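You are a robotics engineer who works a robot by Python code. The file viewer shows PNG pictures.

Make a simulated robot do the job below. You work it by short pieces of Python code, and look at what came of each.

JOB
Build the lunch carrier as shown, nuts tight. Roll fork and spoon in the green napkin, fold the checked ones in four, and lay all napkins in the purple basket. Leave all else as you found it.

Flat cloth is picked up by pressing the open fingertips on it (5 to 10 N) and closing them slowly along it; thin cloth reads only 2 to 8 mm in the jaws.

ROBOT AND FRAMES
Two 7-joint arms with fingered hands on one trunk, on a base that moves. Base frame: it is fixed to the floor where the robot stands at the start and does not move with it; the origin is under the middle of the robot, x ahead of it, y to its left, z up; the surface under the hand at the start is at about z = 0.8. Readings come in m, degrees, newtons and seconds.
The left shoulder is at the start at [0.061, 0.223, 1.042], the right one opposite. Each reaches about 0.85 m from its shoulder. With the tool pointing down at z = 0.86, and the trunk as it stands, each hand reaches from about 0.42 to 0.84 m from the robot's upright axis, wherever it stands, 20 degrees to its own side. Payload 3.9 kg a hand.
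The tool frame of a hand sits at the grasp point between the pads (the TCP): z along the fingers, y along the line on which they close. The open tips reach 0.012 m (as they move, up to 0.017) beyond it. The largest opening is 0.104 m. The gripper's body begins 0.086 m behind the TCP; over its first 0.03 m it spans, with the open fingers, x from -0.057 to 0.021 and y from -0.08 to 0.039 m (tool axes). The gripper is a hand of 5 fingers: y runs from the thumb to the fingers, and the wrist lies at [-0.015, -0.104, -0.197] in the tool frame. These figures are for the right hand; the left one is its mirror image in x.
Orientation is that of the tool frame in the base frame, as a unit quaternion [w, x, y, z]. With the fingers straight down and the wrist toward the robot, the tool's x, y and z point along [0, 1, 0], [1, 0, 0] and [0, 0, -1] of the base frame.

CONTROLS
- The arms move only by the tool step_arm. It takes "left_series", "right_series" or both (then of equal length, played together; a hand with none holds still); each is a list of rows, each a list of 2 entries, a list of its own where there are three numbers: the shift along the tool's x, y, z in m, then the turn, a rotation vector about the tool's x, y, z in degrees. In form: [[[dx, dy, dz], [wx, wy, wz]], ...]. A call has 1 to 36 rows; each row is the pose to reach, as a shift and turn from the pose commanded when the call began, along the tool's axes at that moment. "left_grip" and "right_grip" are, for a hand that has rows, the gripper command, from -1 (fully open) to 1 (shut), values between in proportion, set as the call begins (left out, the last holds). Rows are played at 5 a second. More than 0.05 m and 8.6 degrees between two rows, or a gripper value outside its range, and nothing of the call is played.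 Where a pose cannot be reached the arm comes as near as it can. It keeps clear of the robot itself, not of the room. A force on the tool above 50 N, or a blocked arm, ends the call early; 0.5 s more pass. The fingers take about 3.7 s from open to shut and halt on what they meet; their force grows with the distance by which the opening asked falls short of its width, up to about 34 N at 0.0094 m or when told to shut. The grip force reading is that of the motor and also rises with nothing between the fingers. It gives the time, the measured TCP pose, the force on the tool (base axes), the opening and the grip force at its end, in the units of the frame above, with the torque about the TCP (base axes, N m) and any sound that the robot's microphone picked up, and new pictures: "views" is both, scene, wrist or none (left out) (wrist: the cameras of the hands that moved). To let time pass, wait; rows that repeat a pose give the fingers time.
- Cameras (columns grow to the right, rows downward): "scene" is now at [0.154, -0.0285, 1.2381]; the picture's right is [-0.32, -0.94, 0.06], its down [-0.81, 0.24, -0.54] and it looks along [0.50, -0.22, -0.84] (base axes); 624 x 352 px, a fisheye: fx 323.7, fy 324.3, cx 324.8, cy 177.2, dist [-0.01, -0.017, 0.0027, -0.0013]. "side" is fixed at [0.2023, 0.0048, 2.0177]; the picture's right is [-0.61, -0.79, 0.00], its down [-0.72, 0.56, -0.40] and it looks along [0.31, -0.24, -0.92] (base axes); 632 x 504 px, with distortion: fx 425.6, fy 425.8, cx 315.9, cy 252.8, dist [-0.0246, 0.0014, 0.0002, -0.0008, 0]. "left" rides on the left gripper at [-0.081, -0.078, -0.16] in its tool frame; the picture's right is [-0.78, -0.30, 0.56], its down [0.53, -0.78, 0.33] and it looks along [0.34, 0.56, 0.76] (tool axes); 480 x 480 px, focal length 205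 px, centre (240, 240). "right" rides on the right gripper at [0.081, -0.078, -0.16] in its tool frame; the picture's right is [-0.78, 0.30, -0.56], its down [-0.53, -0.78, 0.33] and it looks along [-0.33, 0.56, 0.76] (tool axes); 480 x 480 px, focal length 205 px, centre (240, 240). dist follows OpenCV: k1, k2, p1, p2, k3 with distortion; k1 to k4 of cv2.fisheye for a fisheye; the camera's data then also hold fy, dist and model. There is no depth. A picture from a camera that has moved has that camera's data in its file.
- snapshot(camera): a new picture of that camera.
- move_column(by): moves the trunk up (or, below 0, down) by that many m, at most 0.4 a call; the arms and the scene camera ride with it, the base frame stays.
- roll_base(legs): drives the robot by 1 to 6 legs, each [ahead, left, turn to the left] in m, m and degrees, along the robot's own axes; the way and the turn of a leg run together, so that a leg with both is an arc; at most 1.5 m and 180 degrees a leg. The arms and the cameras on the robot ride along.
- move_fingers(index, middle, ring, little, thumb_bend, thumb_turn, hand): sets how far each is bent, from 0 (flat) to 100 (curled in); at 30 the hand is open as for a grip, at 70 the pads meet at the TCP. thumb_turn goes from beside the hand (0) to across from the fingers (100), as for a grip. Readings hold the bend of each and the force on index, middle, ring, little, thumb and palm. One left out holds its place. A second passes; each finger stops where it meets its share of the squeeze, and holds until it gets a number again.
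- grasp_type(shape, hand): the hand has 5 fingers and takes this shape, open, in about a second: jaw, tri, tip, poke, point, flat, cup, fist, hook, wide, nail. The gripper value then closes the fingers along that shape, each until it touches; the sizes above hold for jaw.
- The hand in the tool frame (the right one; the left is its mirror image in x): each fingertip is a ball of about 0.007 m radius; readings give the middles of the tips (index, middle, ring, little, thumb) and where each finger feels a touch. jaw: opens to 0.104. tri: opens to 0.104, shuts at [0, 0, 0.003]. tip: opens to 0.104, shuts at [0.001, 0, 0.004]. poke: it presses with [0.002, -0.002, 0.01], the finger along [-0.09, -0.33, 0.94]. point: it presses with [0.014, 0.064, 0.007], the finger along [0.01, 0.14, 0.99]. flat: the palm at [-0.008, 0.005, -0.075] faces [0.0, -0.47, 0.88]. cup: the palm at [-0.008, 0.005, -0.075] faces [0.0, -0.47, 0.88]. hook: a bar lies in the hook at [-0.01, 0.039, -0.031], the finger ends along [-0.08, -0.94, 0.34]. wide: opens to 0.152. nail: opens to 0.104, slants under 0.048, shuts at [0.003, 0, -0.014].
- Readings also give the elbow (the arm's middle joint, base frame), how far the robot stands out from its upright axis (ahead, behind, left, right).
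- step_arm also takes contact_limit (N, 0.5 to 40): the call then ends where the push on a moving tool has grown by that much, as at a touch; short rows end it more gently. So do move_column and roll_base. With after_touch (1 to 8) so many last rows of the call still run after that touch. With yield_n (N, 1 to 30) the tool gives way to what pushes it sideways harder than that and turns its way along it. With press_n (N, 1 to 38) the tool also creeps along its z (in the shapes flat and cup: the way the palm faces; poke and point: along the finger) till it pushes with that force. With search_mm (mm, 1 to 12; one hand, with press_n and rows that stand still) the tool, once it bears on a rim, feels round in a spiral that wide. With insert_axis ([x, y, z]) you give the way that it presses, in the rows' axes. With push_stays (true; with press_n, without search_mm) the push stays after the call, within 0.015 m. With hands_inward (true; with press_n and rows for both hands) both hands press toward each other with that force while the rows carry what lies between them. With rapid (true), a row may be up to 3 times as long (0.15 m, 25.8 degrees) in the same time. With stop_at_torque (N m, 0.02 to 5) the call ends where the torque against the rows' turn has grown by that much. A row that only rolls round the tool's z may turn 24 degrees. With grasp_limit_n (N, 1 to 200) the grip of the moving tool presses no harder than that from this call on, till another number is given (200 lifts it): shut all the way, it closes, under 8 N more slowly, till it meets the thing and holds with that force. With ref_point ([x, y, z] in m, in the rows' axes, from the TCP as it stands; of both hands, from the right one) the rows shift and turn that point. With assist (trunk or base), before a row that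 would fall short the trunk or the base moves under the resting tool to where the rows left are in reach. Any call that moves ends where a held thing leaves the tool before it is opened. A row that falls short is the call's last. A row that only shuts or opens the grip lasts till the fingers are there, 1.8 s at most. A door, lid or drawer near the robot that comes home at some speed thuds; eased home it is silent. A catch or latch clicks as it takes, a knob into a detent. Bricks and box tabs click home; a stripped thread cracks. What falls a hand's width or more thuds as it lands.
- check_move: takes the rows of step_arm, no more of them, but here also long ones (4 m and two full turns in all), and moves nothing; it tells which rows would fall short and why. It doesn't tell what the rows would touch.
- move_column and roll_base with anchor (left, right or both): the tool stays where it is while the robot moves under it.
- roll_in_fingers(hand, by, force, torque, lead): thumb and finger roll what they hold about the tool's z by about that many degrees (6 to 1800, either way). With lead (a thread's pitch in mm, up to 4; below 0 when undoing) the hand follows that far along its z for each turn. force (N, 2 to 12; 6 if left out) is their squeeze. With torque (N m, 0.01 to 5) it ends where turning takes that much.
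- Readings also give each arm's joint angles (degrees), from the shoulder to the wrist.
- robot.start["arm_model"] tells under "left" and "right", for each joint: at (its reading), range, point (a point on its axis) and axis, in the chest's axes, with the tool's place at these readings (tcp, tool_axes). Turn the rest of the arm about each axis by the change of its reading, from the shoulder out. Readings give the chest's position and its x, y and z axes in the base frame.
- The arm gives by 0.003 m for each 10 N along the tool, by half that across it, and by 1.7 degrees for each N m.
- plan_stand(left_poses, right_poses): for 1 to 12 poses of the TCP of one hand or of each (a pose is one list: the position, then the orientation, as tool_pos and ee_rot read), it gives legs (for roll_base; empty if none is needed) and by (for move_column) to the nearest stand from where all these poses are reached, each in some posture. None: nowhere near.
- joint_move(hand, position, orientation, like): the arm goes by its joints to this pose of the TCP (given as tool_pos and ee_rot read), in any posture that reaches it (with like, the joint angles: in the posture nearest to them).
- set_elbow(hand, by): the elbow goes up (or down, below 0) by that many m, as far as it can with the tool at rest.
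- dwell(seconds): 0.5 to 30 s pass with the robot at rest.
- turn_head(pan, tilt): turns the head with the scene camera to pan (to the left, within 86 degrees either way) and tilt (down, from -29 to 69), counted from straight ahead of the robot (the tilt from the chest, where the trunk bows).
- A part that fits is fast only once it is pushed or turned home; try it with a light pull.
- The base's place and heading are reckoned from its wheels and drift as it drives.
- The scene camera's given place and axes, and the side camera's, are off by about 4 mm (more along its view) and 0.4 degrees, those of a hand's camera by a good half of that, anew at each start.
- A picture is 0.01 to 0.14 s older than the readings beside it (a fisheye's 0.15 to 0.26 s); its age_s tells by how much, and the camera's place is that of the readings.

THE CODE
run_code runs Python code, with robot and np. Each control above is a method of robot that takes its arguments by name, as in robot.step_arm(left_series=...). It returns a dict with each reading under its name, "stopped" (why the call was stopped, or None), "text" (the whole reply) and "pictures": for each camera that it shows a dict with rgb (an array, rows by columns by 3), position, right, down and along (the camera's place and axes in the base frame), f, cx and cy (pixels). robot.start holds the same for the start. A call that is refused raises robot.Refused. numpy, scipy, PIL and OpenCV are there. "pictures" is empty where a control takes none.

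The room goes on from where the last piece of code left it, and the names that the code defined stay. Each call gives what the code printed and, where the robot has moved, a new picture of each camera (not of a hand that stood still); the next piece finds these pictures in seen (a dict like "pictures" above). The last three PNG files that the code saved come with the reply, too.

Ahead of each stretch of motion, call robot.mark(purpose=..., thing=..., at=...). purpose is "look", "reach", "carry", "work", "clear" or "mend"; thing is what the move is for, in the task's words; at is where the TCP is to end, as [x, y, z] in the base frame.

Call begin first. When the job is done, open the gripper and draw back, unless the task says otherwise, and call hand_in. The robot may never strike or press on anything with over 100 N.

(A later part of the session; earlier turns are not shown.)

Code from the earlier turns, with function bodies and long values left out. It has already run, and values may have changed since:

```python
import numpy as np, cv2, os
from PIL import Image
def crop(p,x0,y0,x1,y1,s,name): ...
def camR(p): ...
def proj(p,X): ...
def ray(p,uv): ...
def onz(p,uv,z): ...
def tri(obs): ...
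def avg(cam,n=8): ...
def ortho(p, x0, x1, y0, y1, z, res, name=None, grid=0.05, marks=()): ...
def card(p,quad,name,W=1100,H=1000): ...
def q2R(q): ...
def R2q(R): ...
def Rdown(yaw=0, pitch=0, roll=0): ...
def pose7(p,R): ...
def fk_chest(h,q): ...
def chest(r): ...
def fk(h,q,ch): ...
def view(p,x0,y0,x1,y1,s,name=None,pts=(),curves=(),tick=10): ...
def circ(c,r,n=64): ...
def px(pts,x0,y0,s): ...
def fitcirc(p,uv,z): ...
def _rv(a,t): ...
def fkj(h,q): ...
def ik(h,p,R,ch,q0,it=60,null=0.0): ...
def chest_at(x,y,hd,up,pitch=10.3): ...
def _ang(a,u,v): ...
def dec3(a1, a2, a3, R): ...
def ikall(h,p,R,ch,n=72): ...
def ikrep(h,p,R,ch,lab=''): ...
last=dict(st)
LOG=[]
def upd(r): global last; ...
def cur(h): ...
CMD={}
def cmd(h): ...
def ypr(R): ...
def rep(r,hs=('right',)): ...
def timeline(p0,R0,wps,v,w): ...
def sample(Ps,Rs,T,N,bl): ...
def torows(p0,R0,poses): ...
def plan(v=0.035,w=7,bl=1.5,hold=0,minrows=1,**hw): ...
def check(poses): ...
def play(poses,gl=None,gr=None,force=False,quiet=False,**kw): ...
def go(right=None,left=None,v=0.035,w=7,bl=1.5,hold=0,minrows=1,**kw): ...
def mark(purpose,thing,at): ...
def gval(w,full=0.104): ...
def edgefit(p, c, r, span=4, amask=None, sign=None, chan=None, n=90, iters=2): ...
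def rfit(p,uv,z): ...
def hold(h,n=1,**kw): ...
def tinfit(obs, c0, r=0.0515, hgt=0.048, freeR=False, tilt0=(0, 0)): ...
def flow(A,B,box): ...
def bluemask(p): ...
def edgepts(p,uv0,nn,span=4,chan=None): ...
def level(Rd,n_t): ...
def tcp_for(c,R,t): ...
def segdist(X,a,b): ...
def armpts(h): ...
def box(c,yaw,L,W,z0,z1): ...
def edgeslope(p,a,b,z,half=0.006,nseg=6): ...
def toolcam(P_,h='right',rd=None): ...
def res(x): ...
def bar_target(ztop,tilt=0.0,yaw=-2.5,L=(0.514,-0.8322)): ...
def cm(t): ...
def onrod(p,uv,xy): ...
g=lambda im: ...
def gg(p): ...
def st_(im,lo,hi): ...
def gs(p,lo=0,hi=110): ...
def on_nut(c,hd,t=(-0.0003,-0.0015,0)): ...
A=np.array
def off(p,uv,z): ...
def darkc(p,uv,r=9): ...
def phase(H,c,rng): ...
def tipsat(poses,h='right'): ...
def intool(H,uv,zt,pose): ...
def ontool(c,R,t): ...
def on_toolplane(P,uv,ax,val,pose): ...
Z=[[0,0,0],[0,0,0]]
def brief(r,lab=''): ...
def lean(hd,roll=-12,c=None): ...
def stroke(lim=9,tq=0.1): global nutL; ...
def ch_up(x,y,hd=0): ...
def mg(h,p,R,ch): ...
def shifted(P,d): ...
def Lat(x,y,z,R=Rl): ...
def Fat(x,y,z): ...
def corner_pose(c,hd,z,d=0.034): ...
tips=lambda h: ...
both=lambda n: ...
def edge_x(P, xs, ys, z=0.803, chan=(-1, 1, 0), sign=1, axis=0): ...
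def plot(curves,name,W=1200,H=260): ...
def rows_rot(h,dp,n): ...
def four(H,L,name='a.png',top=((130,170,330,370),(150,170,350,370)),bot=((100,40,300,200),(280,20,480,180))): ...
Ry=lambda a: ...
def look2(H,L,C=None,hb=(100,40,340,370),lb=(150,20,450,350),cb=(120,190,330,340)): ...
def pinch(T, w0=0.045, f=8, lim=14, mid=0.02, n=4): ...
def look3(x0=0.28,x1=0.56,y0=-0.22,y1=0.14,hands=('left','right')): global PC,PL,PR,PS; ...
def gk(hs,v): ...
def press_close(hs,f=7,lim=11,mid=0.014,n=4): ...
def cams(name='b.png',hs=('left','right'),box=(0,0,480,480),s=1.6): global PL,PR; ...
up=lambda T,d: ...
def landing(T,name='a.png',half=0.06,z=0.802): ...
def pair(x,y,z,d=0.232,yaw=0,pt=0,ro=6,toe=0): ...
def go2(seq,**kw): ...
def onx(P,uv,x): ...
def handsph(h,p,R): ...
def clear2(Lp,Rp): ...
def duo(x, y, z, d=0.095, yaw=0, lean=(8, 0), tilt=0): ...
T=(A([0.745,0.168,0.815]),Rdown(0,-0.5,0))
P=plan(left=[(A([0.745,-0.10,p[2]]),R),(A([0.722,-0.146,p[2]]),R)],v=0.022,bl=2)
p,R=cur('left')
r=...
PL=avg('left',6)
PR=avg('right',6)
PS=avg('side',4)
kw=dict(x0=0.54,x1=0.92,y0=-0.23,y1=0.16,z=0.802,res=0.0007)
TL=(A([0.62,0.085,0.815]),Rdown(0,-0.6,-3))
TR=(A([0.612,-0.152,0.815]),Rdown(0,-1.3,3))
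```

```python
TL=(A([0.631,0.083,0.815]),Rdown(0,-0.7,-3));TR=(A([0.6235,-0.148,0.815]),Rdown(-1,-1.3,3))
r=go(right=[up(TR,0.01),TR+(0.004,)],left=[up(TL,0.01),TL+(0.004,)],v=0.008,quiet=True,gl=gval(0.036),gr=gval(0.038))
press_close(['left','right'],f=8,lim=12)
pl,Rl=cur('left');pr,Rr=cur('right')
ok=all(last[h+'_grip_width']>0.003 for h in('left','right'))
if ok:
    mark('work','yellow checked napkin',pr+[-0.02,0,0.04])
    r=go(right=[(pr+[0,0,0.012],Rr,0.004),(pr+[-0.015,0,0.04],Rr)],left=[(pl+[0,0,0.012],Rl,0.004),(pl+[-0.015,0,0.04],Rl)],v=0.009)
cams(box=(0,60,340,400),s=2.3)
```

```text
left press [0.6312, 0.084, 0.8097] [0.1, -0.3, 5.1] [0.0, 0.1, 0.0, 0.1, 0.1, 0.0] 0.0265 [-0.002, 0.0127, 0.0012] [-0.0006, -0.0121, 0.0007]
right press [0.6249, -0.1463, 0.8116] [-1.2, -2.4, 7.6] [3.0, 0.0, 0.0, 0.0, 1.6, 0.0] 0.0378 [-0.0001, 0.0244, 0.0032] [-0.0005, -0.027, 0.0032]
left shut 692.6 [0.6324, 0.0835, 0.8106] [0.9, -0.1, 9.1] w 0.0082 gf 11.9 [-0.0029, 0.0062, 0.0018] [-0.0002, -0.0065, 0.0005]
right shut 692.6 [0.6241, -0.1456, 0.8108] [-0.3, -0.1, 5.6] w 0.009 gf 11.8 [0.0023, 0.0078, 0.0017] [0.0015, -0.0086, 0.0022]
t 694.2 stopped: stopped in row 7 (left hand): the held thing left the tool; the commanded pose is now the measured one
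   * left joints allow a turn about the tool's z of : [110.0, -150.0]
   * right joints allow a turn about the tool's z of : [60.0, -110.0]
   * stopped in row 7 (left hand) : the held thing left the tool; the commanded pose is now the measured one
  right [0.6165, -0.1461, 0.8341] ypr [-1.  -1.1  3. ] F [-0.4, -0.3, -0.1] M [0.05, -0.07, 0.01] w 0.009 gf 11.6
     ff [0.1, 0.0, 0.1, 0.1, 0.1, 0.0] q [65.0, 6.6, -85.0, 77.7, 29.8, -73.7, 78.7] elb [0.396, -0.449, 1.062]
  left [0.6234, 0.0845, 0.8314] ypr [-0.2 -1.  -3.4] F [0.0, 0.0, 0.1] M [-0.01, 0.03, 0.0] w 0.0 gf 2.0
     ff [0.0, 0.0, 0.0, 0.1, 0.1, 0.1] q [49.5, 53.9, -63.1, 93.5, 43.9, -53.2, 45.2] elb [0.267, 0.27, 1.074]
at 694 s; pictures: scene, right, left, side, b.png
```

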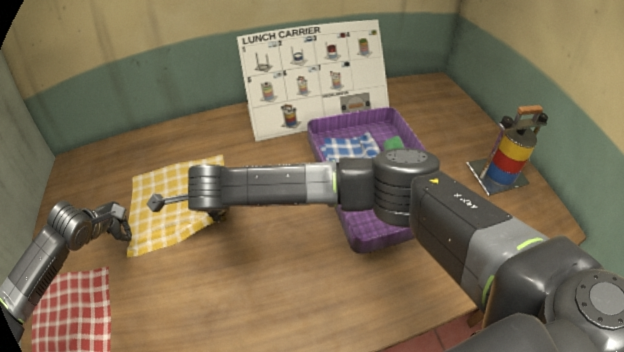

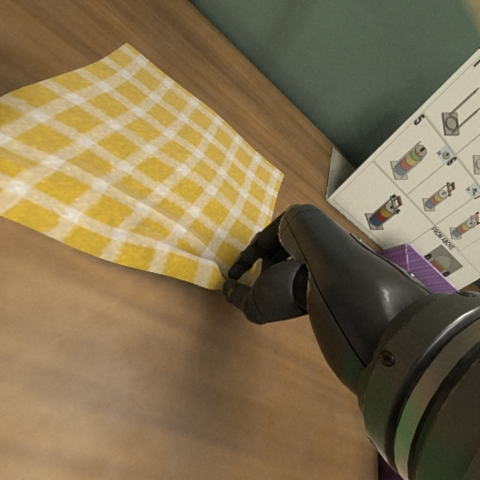

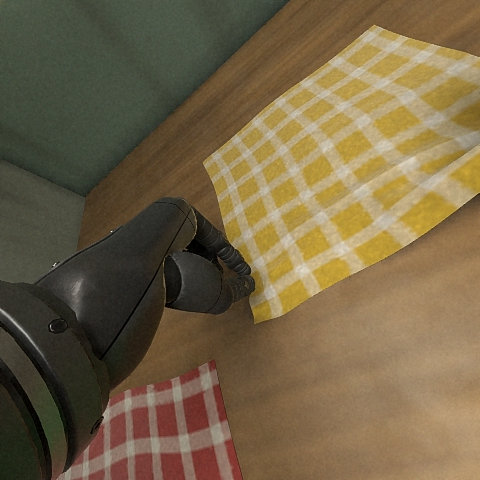

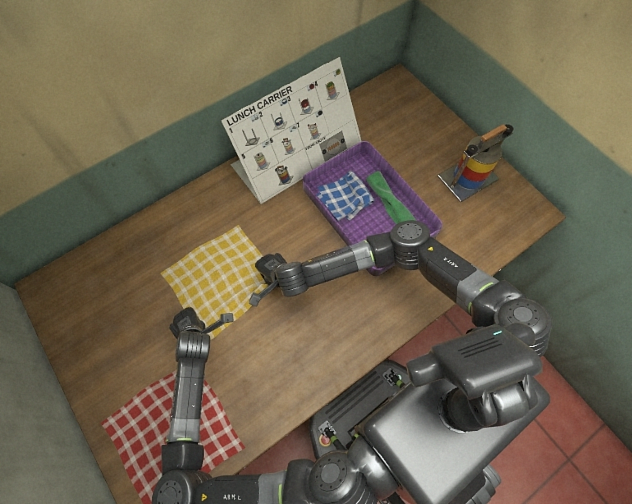

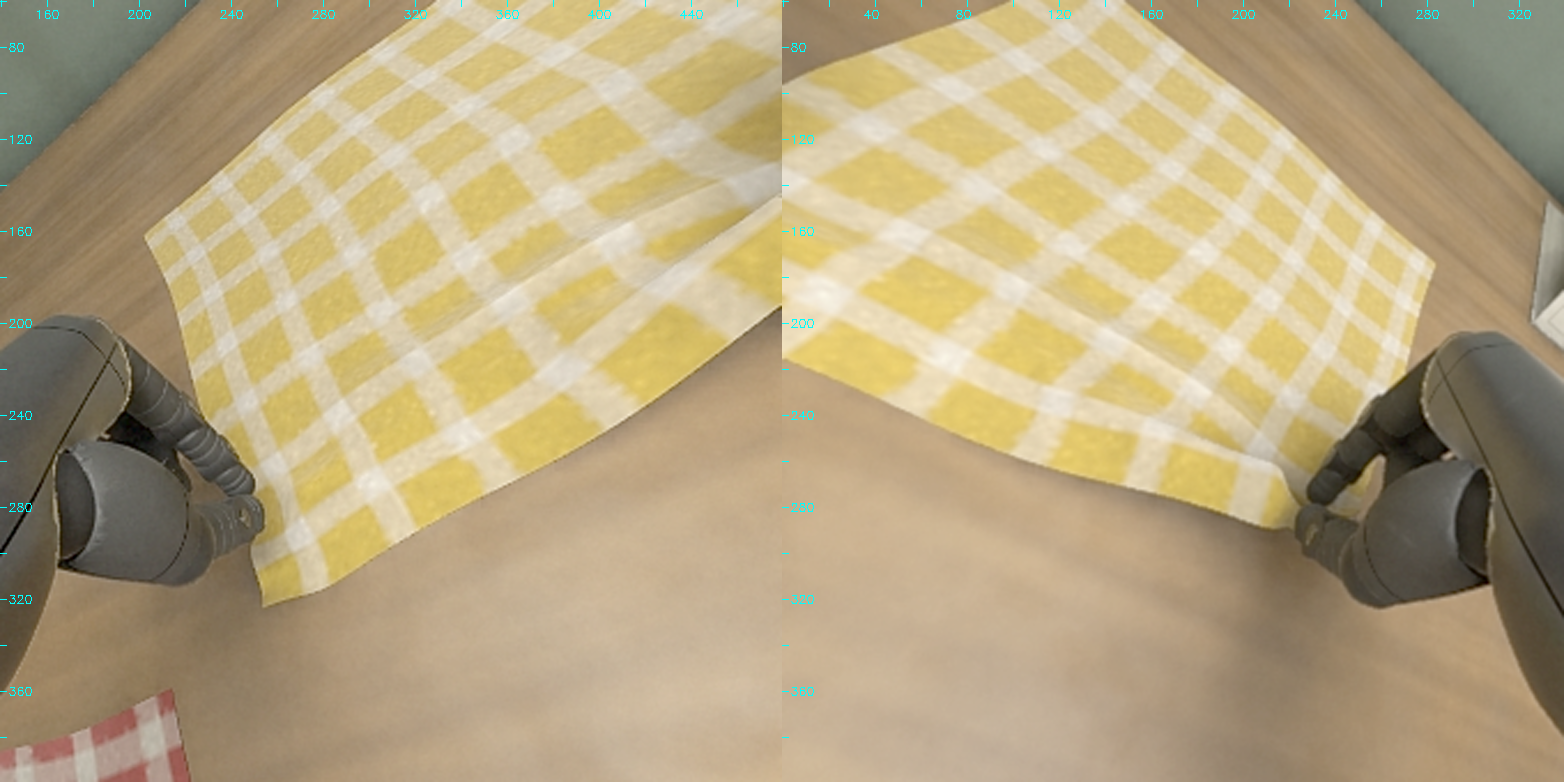

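```python
for l in LOG[-7:]:
    print(l['time'],l.get('left_tool_pos'),l.get('left_ft_force'),l.get('left_finger forces'),l.get('left_grip_width'),l.get('left_grasp_force'),l.get('left_fingertips')[0],l.get('left_fingertips')[4])
PL=avg('left',6)
ortho(gg(PL),0.56,0.70,0.01,0.15,0.803,0.0002,'a.png',grid=0.02);
```

```text
683.8 [0.7215, -0.1472, 0.81] [0.2, 1.0, 4.2] [0.0, 0.0, 0.0, 0.1, 0.1, 0.0] 0.0932 0.1 [-0.0003, 0.0578, 0.0028] [-0.0006, -0.0516, 0.0031]
686.9 [0.6255, 0.0816, 0.8471] [0.2, 0.0, 0.1] [0.2, 0.0, 0.0, 0.0, 0.0, 0.1] 0.0386 0.0 [0.0007, 0.0268, 0.0037] [-0.0006, -0.0273, 0.0035]
689.0 [0.6321, 0.0843, 0.8126] [0.0, 0.2, 2.4] [0.1, 0.0, 0.0, 0.1, 0.0, 0.0] 0.0355 0.2 [0.0003, 0.0248, 0.0038] [0.0004, -0.0261, 0.0027]
690.4 [0.6312, 0.084, 0.8097] [0.1, -0.3, 5.1] [0.0, 0.1, 0.0, 0.1, 0.1, 0.0] 0.0265 3.9 [-0.002, 0.0127, 0.0012] [-0.0006, -0.0121, 0.0007]
691.7 [0.6324, 0.0837, 0.8103] [0.6, 0.2, 9.6] [0.0, 0.0, 0.0, 0.0, 0.0, 0.1] 0.0113 3.3 [-0.0021, 0.0069, 0.0028] [-0.0012, -0.0071, 0.0008]
692.6 [0.6324, 0.0835, 0.8106] [0.9, -0.1, 9.1] [0.0, 0.1, 0.1, 0.1, 0.1, 0.1] 0.0082 11.9 [-0.0029, 0.0062, 0.0018] [-0.0002, -0.0065, 0.0005]
694.2 [0.6234, 0.0845, 0.8314] [0.0, 0.0, 0.1] [0.0, 0.0, 0.0, 0.1, 0.1, 0.1] 0.0 2.0 [-0.0014, 0.0071, 0.0041] [-0.0004, -0.0067, 0.0029]
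at 694 s; pictures: a.png
```

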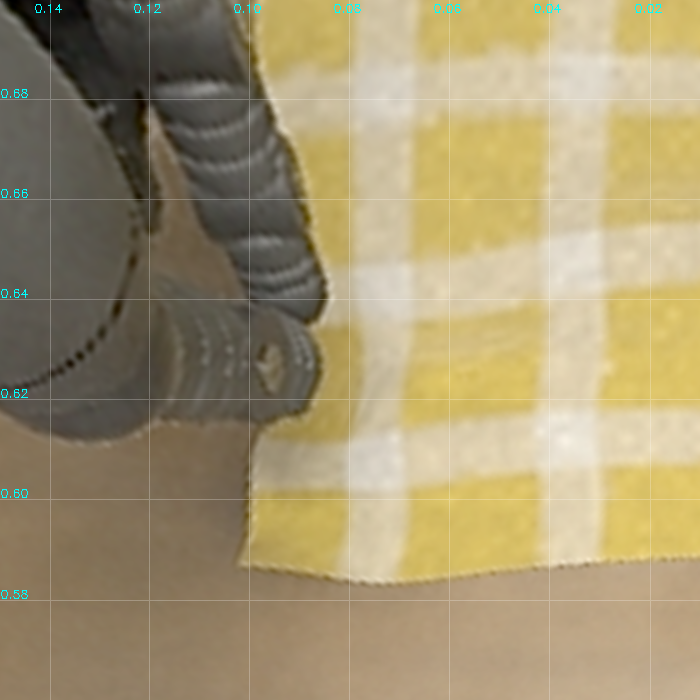

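```python
TL=(A([0.616,0.076,0.815]),Rdown(0,-0.7,-3))
mark('mend','yellow checked napkin',TL[0])
r=go(left=[up(TL,0.016)],minrows=6,quiet=True,gl=gval(0.04))
r=go(left=[TL],v=0.005,quiet=True)
press_close(['left'],f=8,lim=12)
pl,Rl=cur('left')
mark('work','yellow checked napkin',pl+[0,0,0.025])
r=go(left=[(pl+[0,-0.001,0.012],Rl,0.004),(pl+[0,-0.001,0.024],Rl)],v=0.006)
print(r['left_fingertips'][0],r['left_fingertips'][4],r['right_grip_width'],r['right_grasp_force'])
cams(box=(0,60,340,400),s=2.3)
```

```text
left press [0.6168, 0.0756, 0.8121] [-0.7, 0.5, 9.1] [0.0, 0.0, 0.0, 0.0, 0.1, 0.0] 0.0386 [0.0004, 0.0258, 0.004] [0.0004, -0.0281, 0.0024]
left shut 700.4 [0.6168, 0.0755, 0.8106] [0.1, 0.5, 5.9] w 0.0117 gf 11.7 [-0.0014, 0.0048, 0.0017] [-0.0001, -0.008, 0.001]
t 702.3 stopped: None
   * left joints allow a turn about the tool's z of : [120.0, -160.0]
  left [0.6161, 0.0744, 0.8314] ypr [ 0.2 -0.7 -2.9] F [0.2, 0.1, 0.0] M [-0.04, 0.04, -0.02] w 0.0105 gf 11.6
     ff [0.1, 0.0, 0.0, 0.0, 0.0, 0.0] q [48.2, 53.5, -62.4, 96.2, 40.9, -55.3, 48.1] elb [0.265, 0.269, 1.07]
[-0.0014, 0.0048, 0.0017] [-0.001, -0.0075, 0.0014] 0.009 12.2
at 702 s; pictures: scene, left, side, b.png
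```

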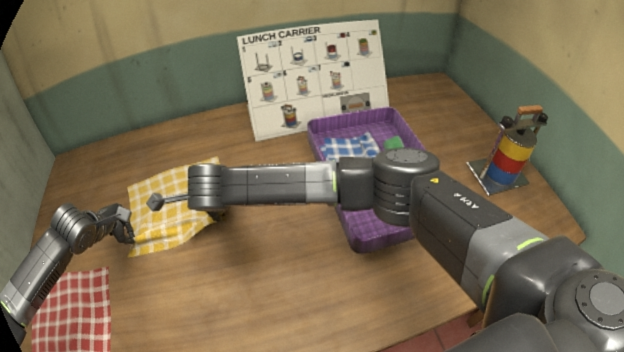

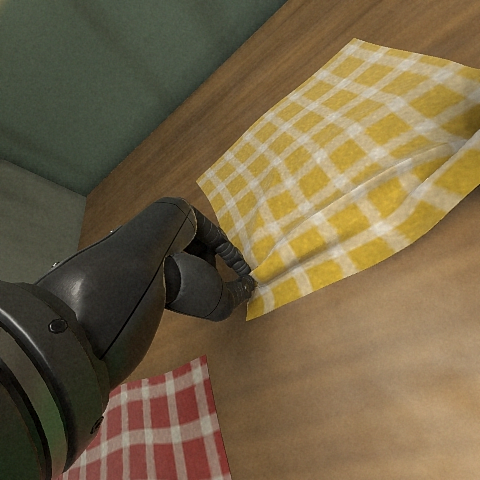

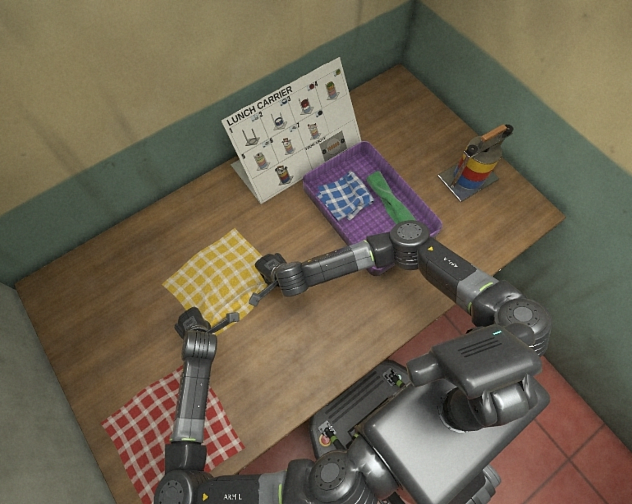

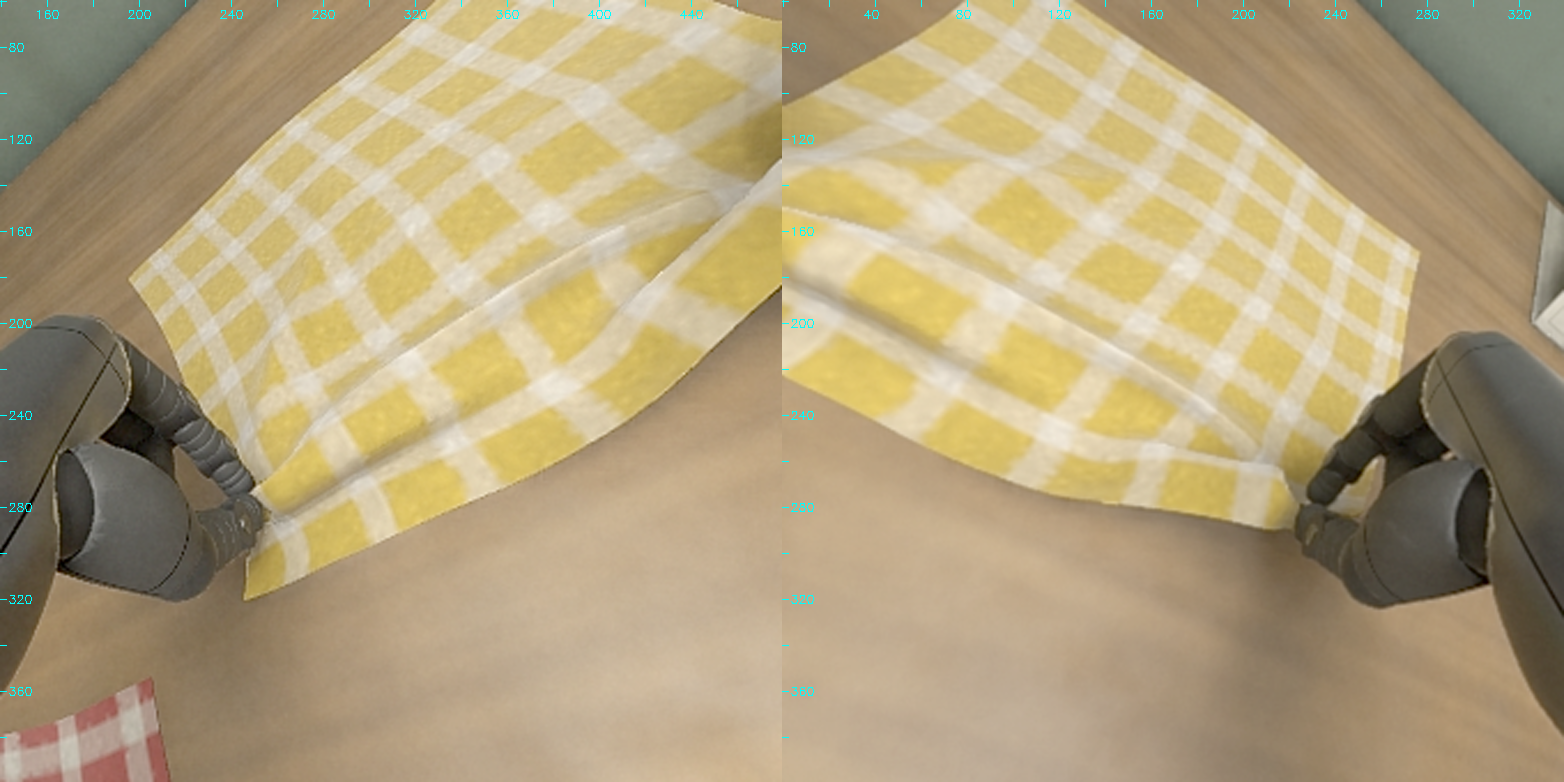

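```python
pl,Rl=cmd('left')
mark('mend','yellow checked napkin',pl+[-0.02,0,0.0])
r=go(left=[(pl+[-0.008,0.003,-0.010],Rl)],minrows=6,quiet=True,gl=gval(0.04))
r=go(left=[(pl+[-0.016,0.004,0.004],Rl)],v=0.007,quiet=True)
PL=avg('left',6);PR=avg('right',6)
a=ortho(gg(PL),0.54,0.68,0.01,0.15,0.803,0.0002,grid=0.02);b=view(gg(PL),180,160,400,380,3.182)
Image.fromarray(np.hstack([a[:700],b[:700]])).save('a.png');print(cur('left')[0],last['left_fingertips'])
```

```text
[0.6008 0.078  0.8351] [[0.0002, 0.0267, 0.0038], [0.0089, -0.0044, -0.0472], [0.0251, -0.0068, -0.0548], [0.0375, -0.0081, -0.0606], [0.0001, -0.028, 0.002]]
at 706 s; pictures: scene, left, side, a.png
```

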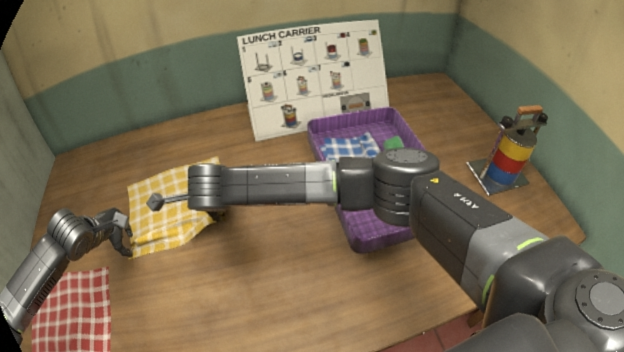

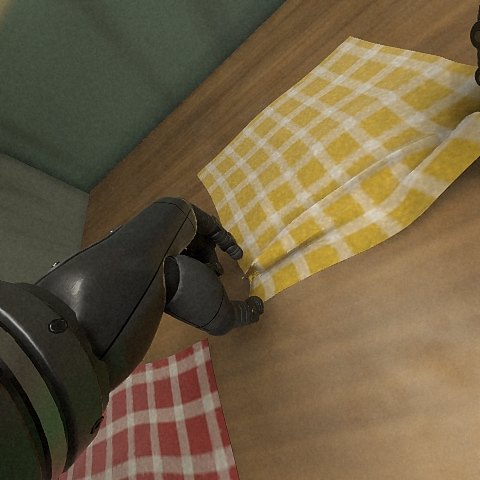

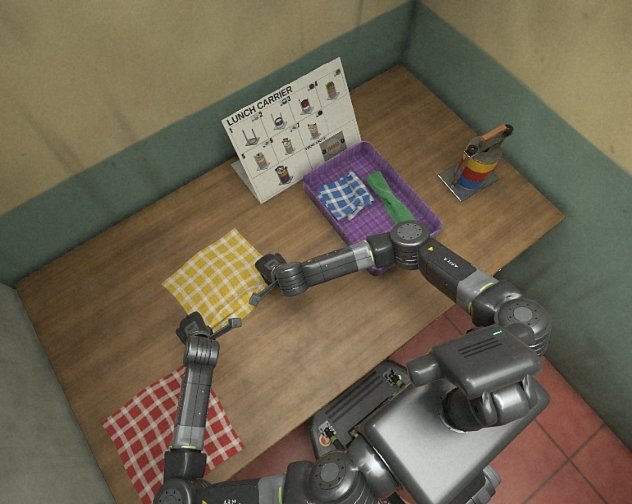

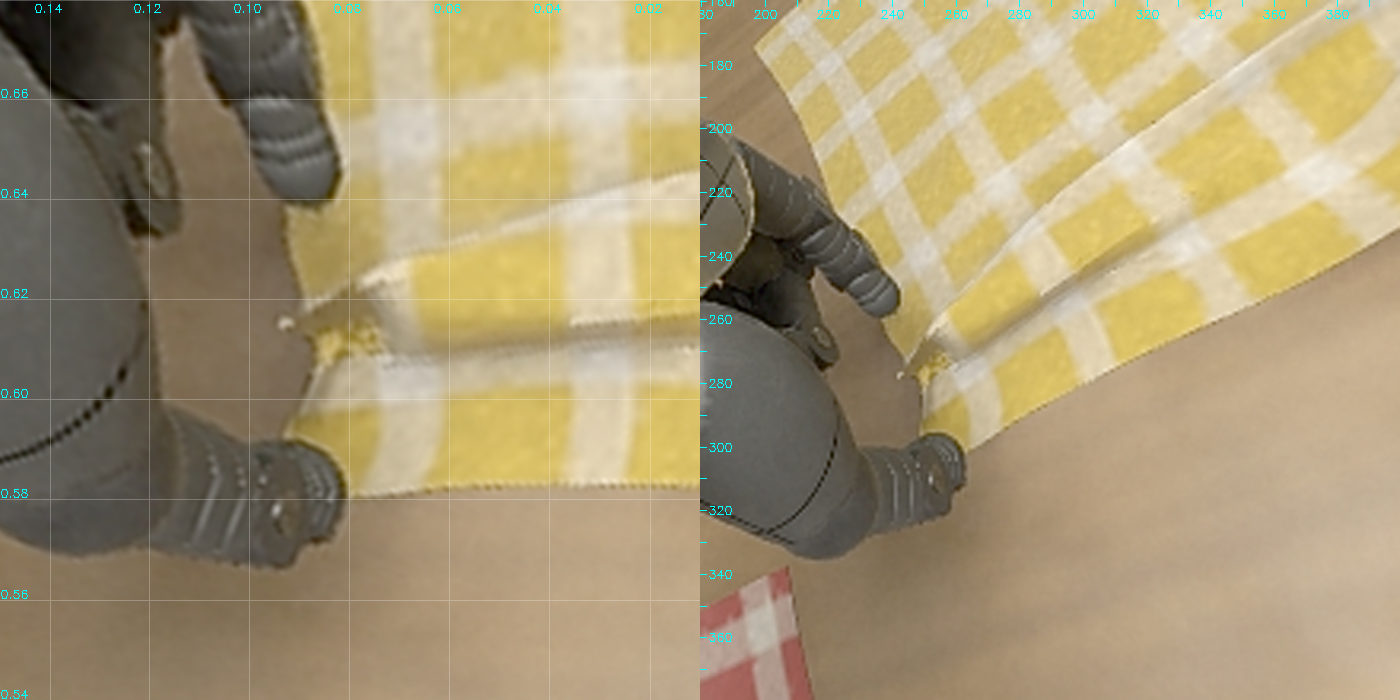

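```python
T=(A([0.616,0.068,0.819]),Rdown(0,8,-3))
r=go(left=[up(T,0.008),T+(0.004,)],v=0.008,w=3,quiet=True)
r=upd(robot.step_arm(left_series=[Z]*3,press_n=4)); CMD.pop('left',None); rep(r,('left',))
p,R=cur('left')
r=go(left=[(p+[-0.028,0.003,0],R)],v=0.007,press_n=4)
PL=avg('left',6)
a=ortho(gg(PL),0.52,0.66,0.01,0.15,0.803,0.0002,grid=0.02);b=view(gg(PL),180,160,400,380,3.182)
Image.fromarray(np.hstack([a[:700],b[:700]])).save('a.png');print(last['left_fingertips'],last['right_grip_width'],last['right_grasp_force'])
```

```text
t 708.3 stopped: None
   * left_mean force : [-0.35, -0.02, 3.29]
   * right_mean force : [-0.37, -0.36, -0.19]
   * left joints allow a turn about the tool's z of : [30.0, -150.0]
  left [0.6162, 0.0668, 0.816] ypr [-0.2  7.6 -3. ] F [-0.7, 0.2, 4.4] M [-0.05, 0.2, -0.01] w 0.0406 gf 0.1
     ff [0.1, 0.0, 0.0, 0.1, 0.0, 0.0] q [41.4, 53.7, -60.8, 98.8, 26.7, -48.7, 56.6] elb [0.248, 0.2691, 1.053]
t 710.0 stopped: None
   * left joints allow a turn about the tool's z of : [30.0, -140.0]
  left [0.5898, 0.0697, 0.8159] ypr [-0.2  7.6 -3.1] F [1.9, -0.4, 6.0] M [-0.06, 0.24, 0.01] w 0.0413 gf 0.0
     ff [0.0, 0.0, 0.0, 0.1, 0.0, 0.0] q [37.9, 57.1, -59.8, 104.4, 24.0, -49.2, 60.0] elb [0.229, 0.282, 1.057]
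[[0.0002, 0.0267, 0.0038], [0.0089, -0.0044, -0.0472], [0.0251, -0.0068, -0.0548], [0.0375, -0.0081, -0.0606], [0.0001, -0.028, 0.002]] 0.009 11.5
at 710 s; pictures: scene, left, side, a.png
```

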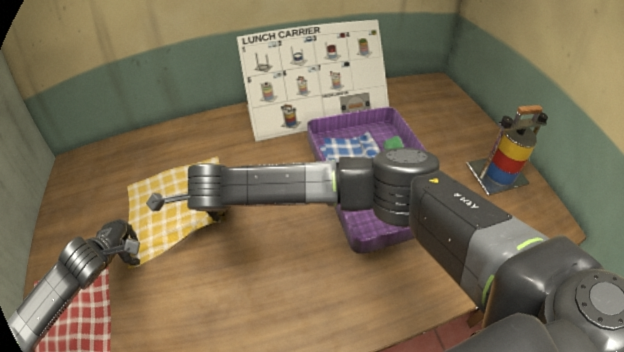

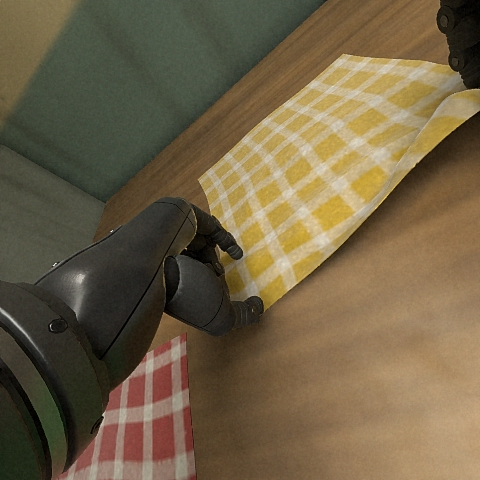

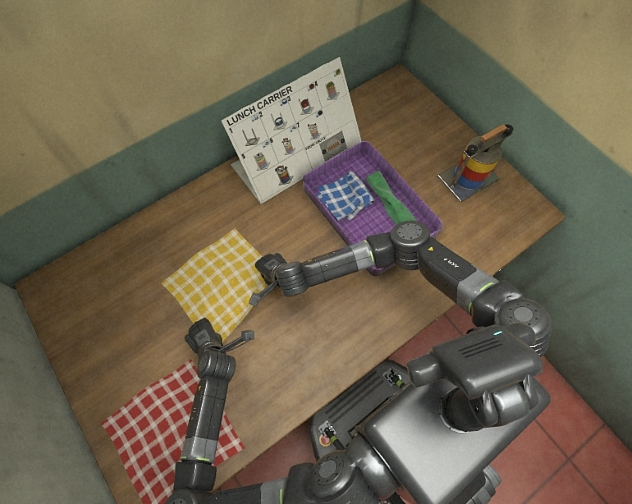

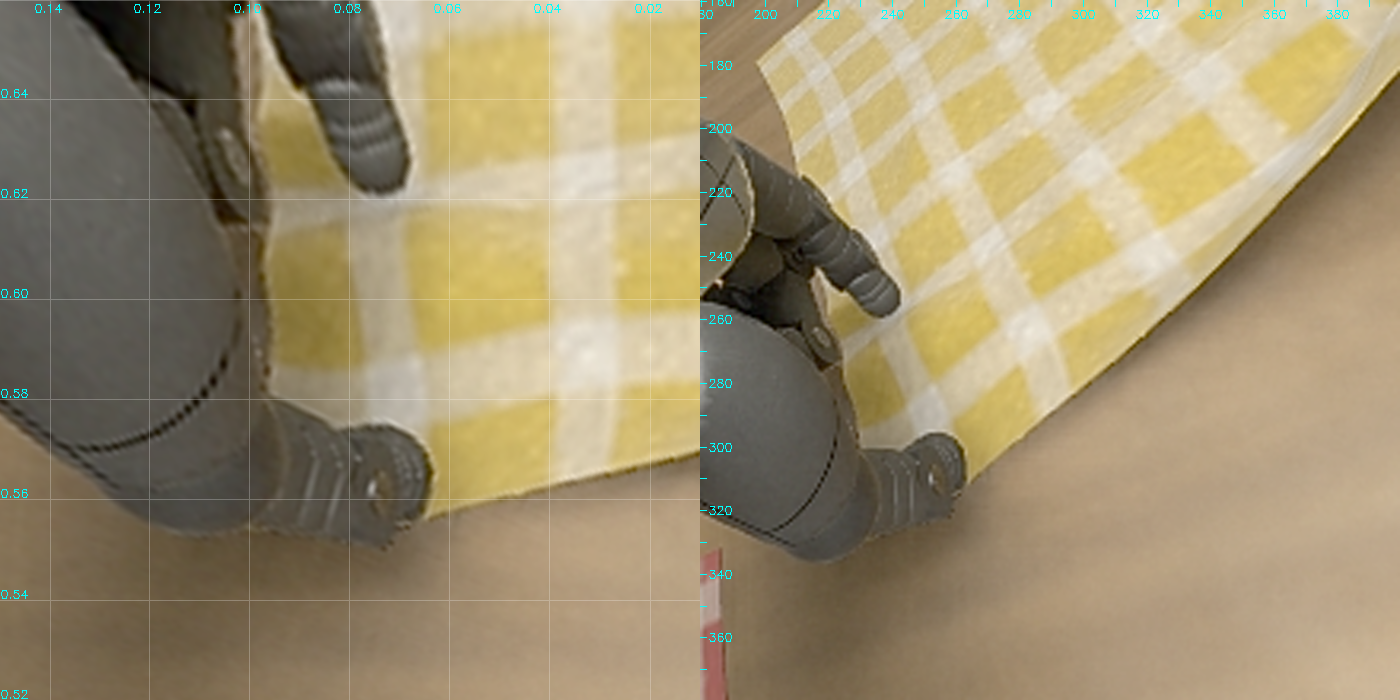

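```python
p,R=cur('left')
r=go(left=[(p+[0.0,0,-0.0035],Rdown(0,0.3,-3))],w=2.5,quiet=True); CMD.pop('left',None)
press_close(['left'],f=8,lim=12,n=3)
pl,Rl=cur('left')
mark('work','yellow checked napkin',pl+[0,0,0.025])
r=go(left=[(pl+[0,-0.001,0.012],Rl,0.004),(pl+[0,-0.001,0.024],Rl)],v=0.006)
print(r['left_fingertips'][0],r['left_fingertips'][4],r['right_grip_width'],r['right_grasp_force'])
cams(box=(0,60,340,400),s=2.3)
```

```text
left press [0.5889, 0.0691, 0.8117] [-1.0, 0.5, 8.9] [0.1, 0.0, 0.0, 0.0, 0.0, 0.0] 0.0285 [-0.0009, 0.0181, 0.0043] [0.0001, -0.0209, 0.0022]
left shut 714.2 [0.5892, 0.0694, 0.8103] [-0.3, 0.4, 5.4] w 0.0125 gf 12.0 [-0.0015, 0.0064, 0.0017] [-0.0022, -0.0077, 0.0011]
t 716.0 stopped: None
   * left joints allow a turn about the tool's z of : [190.0, -140.0]
  left [0.5886, 0.0692, 0.8316] ypr [ 0.1  0.2 -3. ] F [0.1, 0.0, 0.0] M [-0.02, 0.04, 0.0] w 0.0121 gf 11.9
     ff [0.0, 0.0, 0.0, 0.0, 0.0, 0.1] q [43.8, 56.4, -60.4, 103.2, 36.7, -56.3, 52.4] elb [0.246, 0.279, 1.068]
[-0.0015, 0.0064, 0.0017] [-0.0022, -0.0077, 0.0011] 0.009 11.9
at 716 s; pictures: scene, left, side, b.png
```

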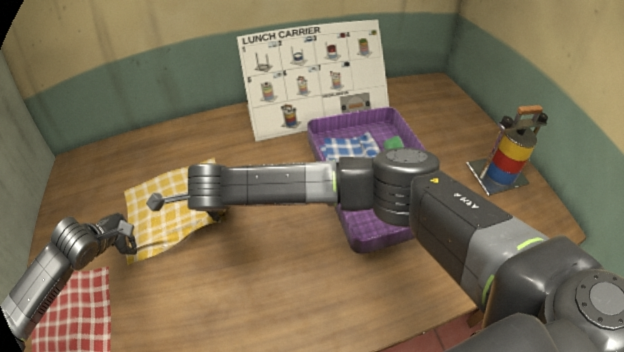

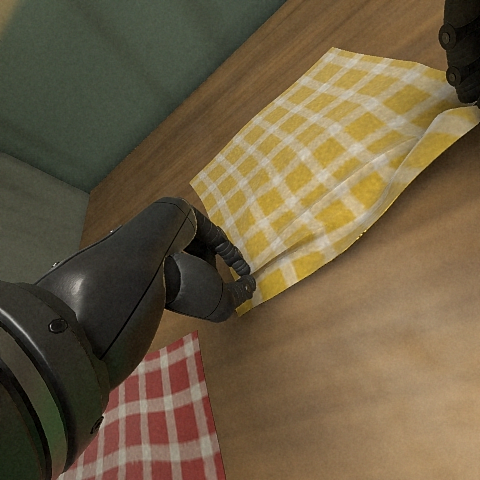

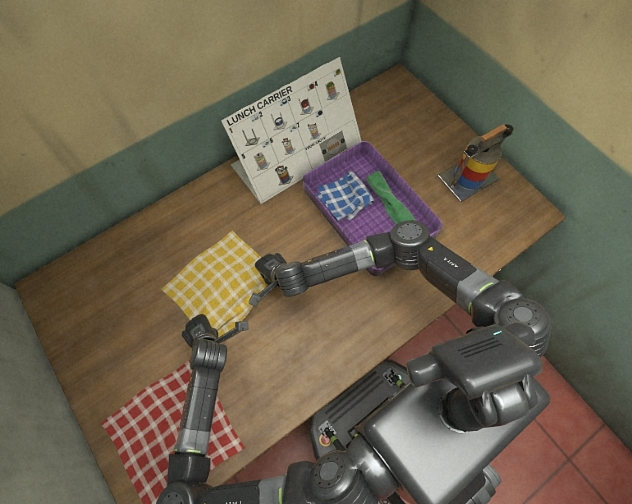

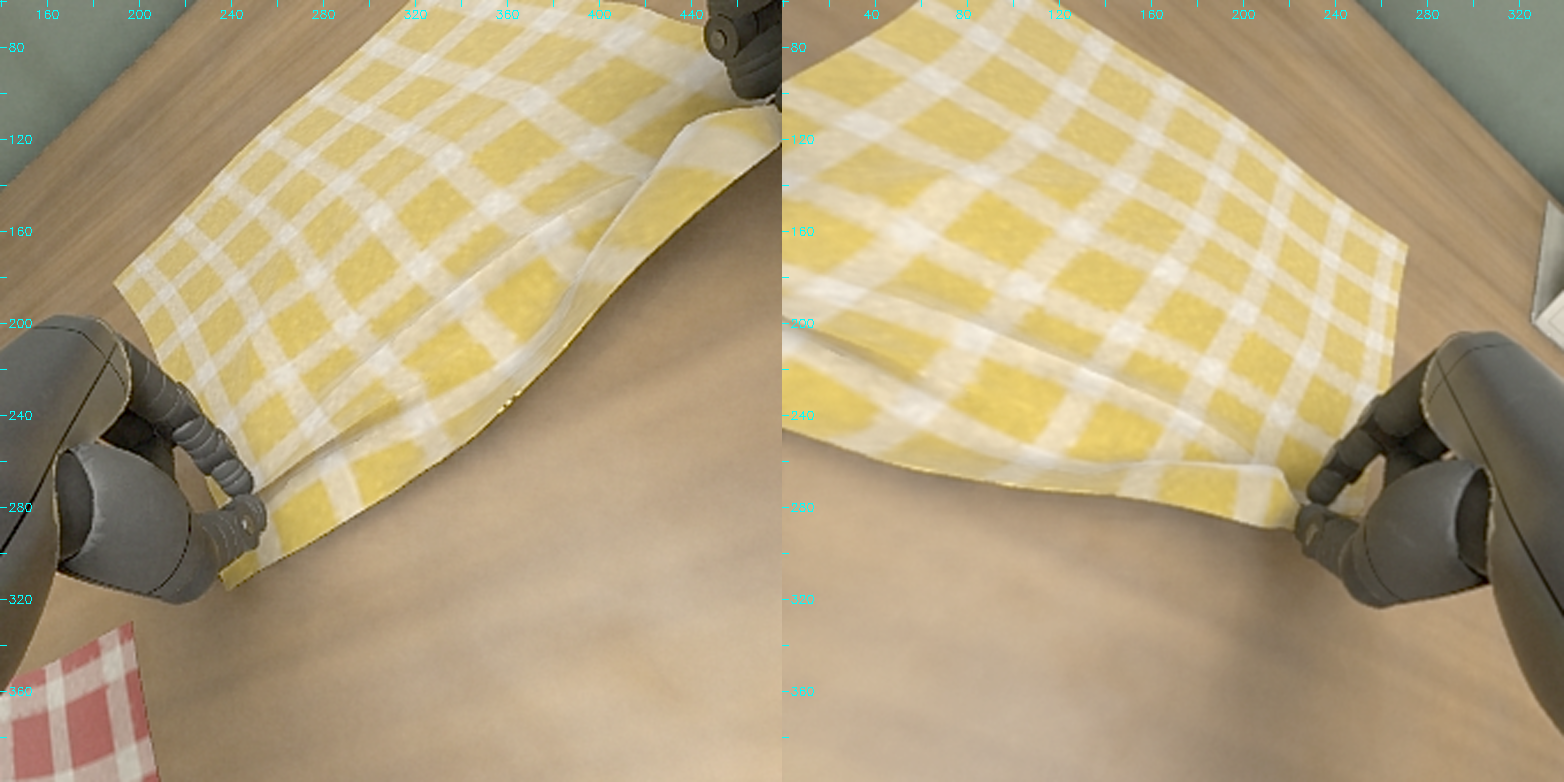

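```python
def pair2(x,y,z,d,dx=0,pt=0,ro=5,dz=0):
    s=pair(x,y,z,d,0,pt,ro); s['left']=(s['left'][0]+[dx,0,dz],s['left'][1]); return s
D=0.216
mark('work','yellow checked napkin',[0.405,-0.233,0.90])
r=go2([pair2(0.585,-0.055,0.842,D,-0.008,-3,3),pair2(0.50,-0.115,0.858,D,0.014,-10,5),pair2(0.445,-0.125,0.88,D,0.018,-16,7),pair2(0.405,-0.125,0.90,D,0.018,-21,8)],v=0.015,w=3,bl=2)
look3(0.36,0.70,-0.30,0.08)
```

```text
t 720.9 stopped: None
   * left joints allow a turn about the tool's z of : [220.0, -110.0]
   * right joints allow a turn about the tool's z of : [90.0, -240.0]
  right [0.4046, -0.2337, 0.8996] ypr [  0.1 -20.8   8.2] F [-0.1, -0.5, -0.8] M [0.11, -0.05, -0.01] w 0.009 gf 11.9
     ff [0.0, 0.1, 0.0, 0.1, 0.0, 0.0] q [61.3, 30.2, -77.5, 125.6, 50.8, -93.4, 88.8] elb [0.357, -0.579, 1.063]
  left [0.4217, -0.0164, 0.8963] ypr [  0.2 -21.2  -8. ] F [-0.4, -0.4, 0.3] M [0.08, -0.02, 0.01] w 0.0117 gf 11.9
     ff [0.0, 0.0, 0.1, 0.1, 0.1, 0.0] q [46.7, 59.3, -58.4, 129.8, 57.8, -83.0, 64.6] elb [0.243, 0.289, 1.085]
at 721 s; pictures: scene, right, left, side, a.png, b.png
```

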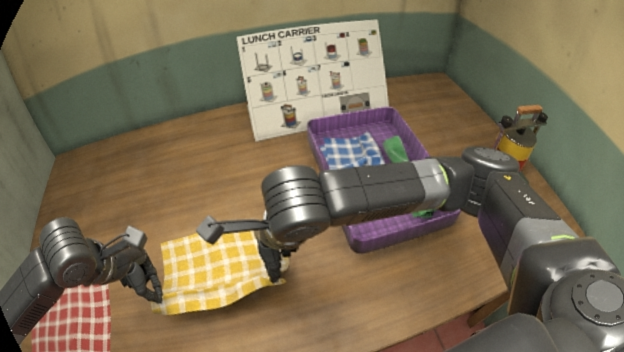

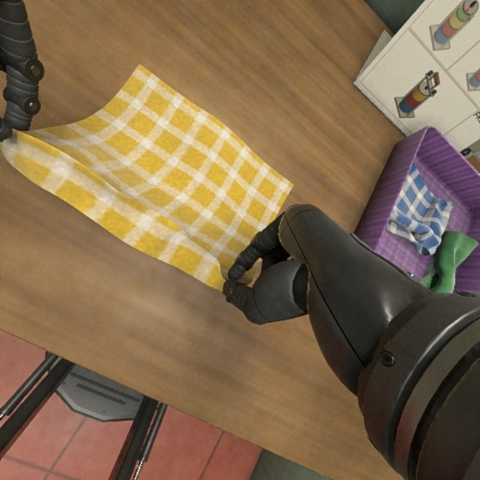

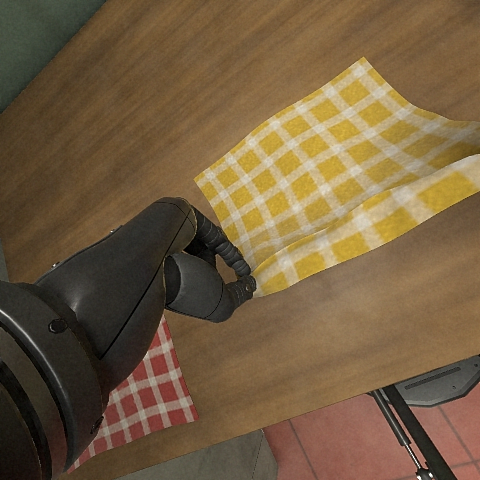

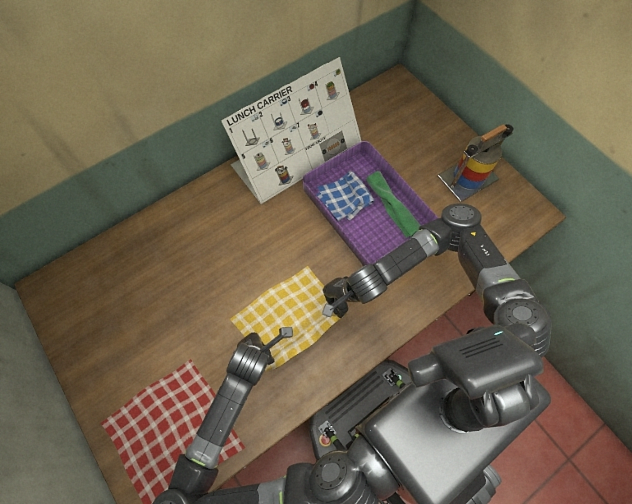

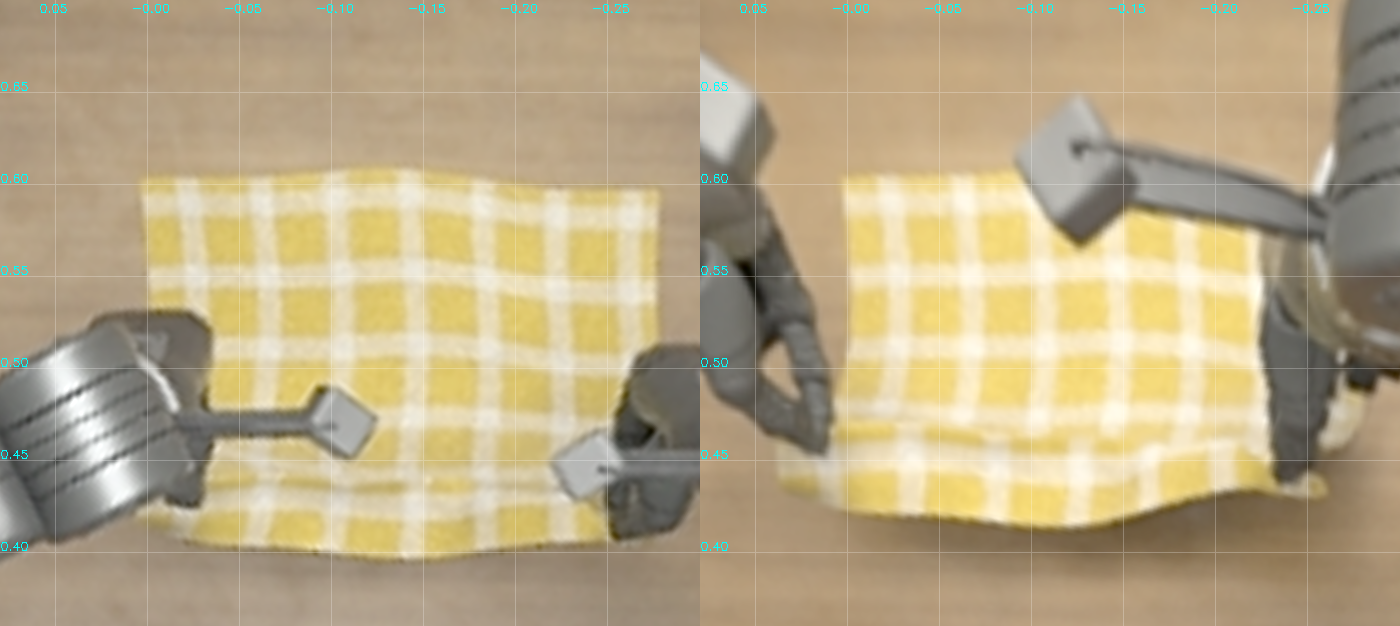

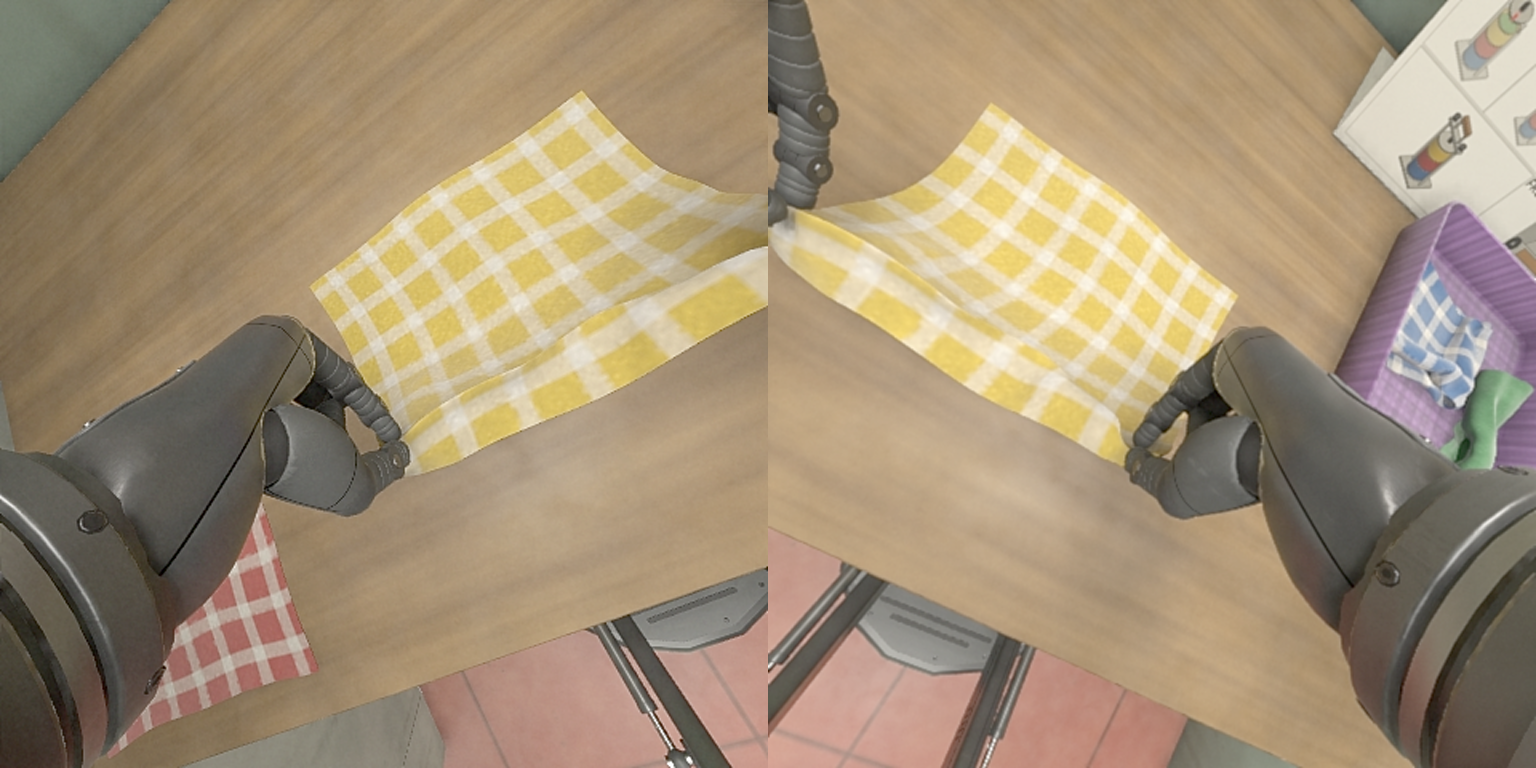

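```python
mark('work','yellow checked napkin',[0.565,-0.254,0.82])
r=go2([pair2(0.46,-0.135,0.888,D,0.004,-18,7,-0.008),pair2(0.525,-0.144,0.856,D,-0.01,-14,6,-0.004),pair2(0.565,-0.146,0.821,D,-0.014,-12,5)],v=0.012,w=3,bl=2)
look3(0.40,0.68,-0.32,0.04)
```

```text
t 724.8 stopped: None
   * left joints allow a turn about the tool's z of : [190.0, -140.0]
   * right joints allow a turn about the tool's z of : [120.0, -130.0]
  right [0.5647, -0.2543, 0.8208] ypr [ -0.1 -11.9   4.9] F [-0.4, -0.4, 0.2] M [0.06, -0.06, 0.0] w 0.009 gf 11.9
     ff [0.1, 0.0, 0.2, 0.1, 0.0, 0.0] q [61.3, 26.1, -81.1, 94.5, 41.0, -73.6, 71.5] elb [0.365, -0.558, 1.058]
  left [0.5498, -0.0379, 0.8172] ypr [  0.3 -12.1  -4.8] F [-0.3, -0.1, 0.4] M [0.03, 0.01, 0.01] w 0.0117 gf 12.6
     ff [0.0, 0.0, 0.0, 0.1, 0.0, 0.0] q [46.8, 42.9, -63.3, 103.5, 40.7, -72.8, 56.9] elb [0.292, 0.226, 1.036]
at 725 s; pictures: scene, right, left, side, a.png, b.png
```

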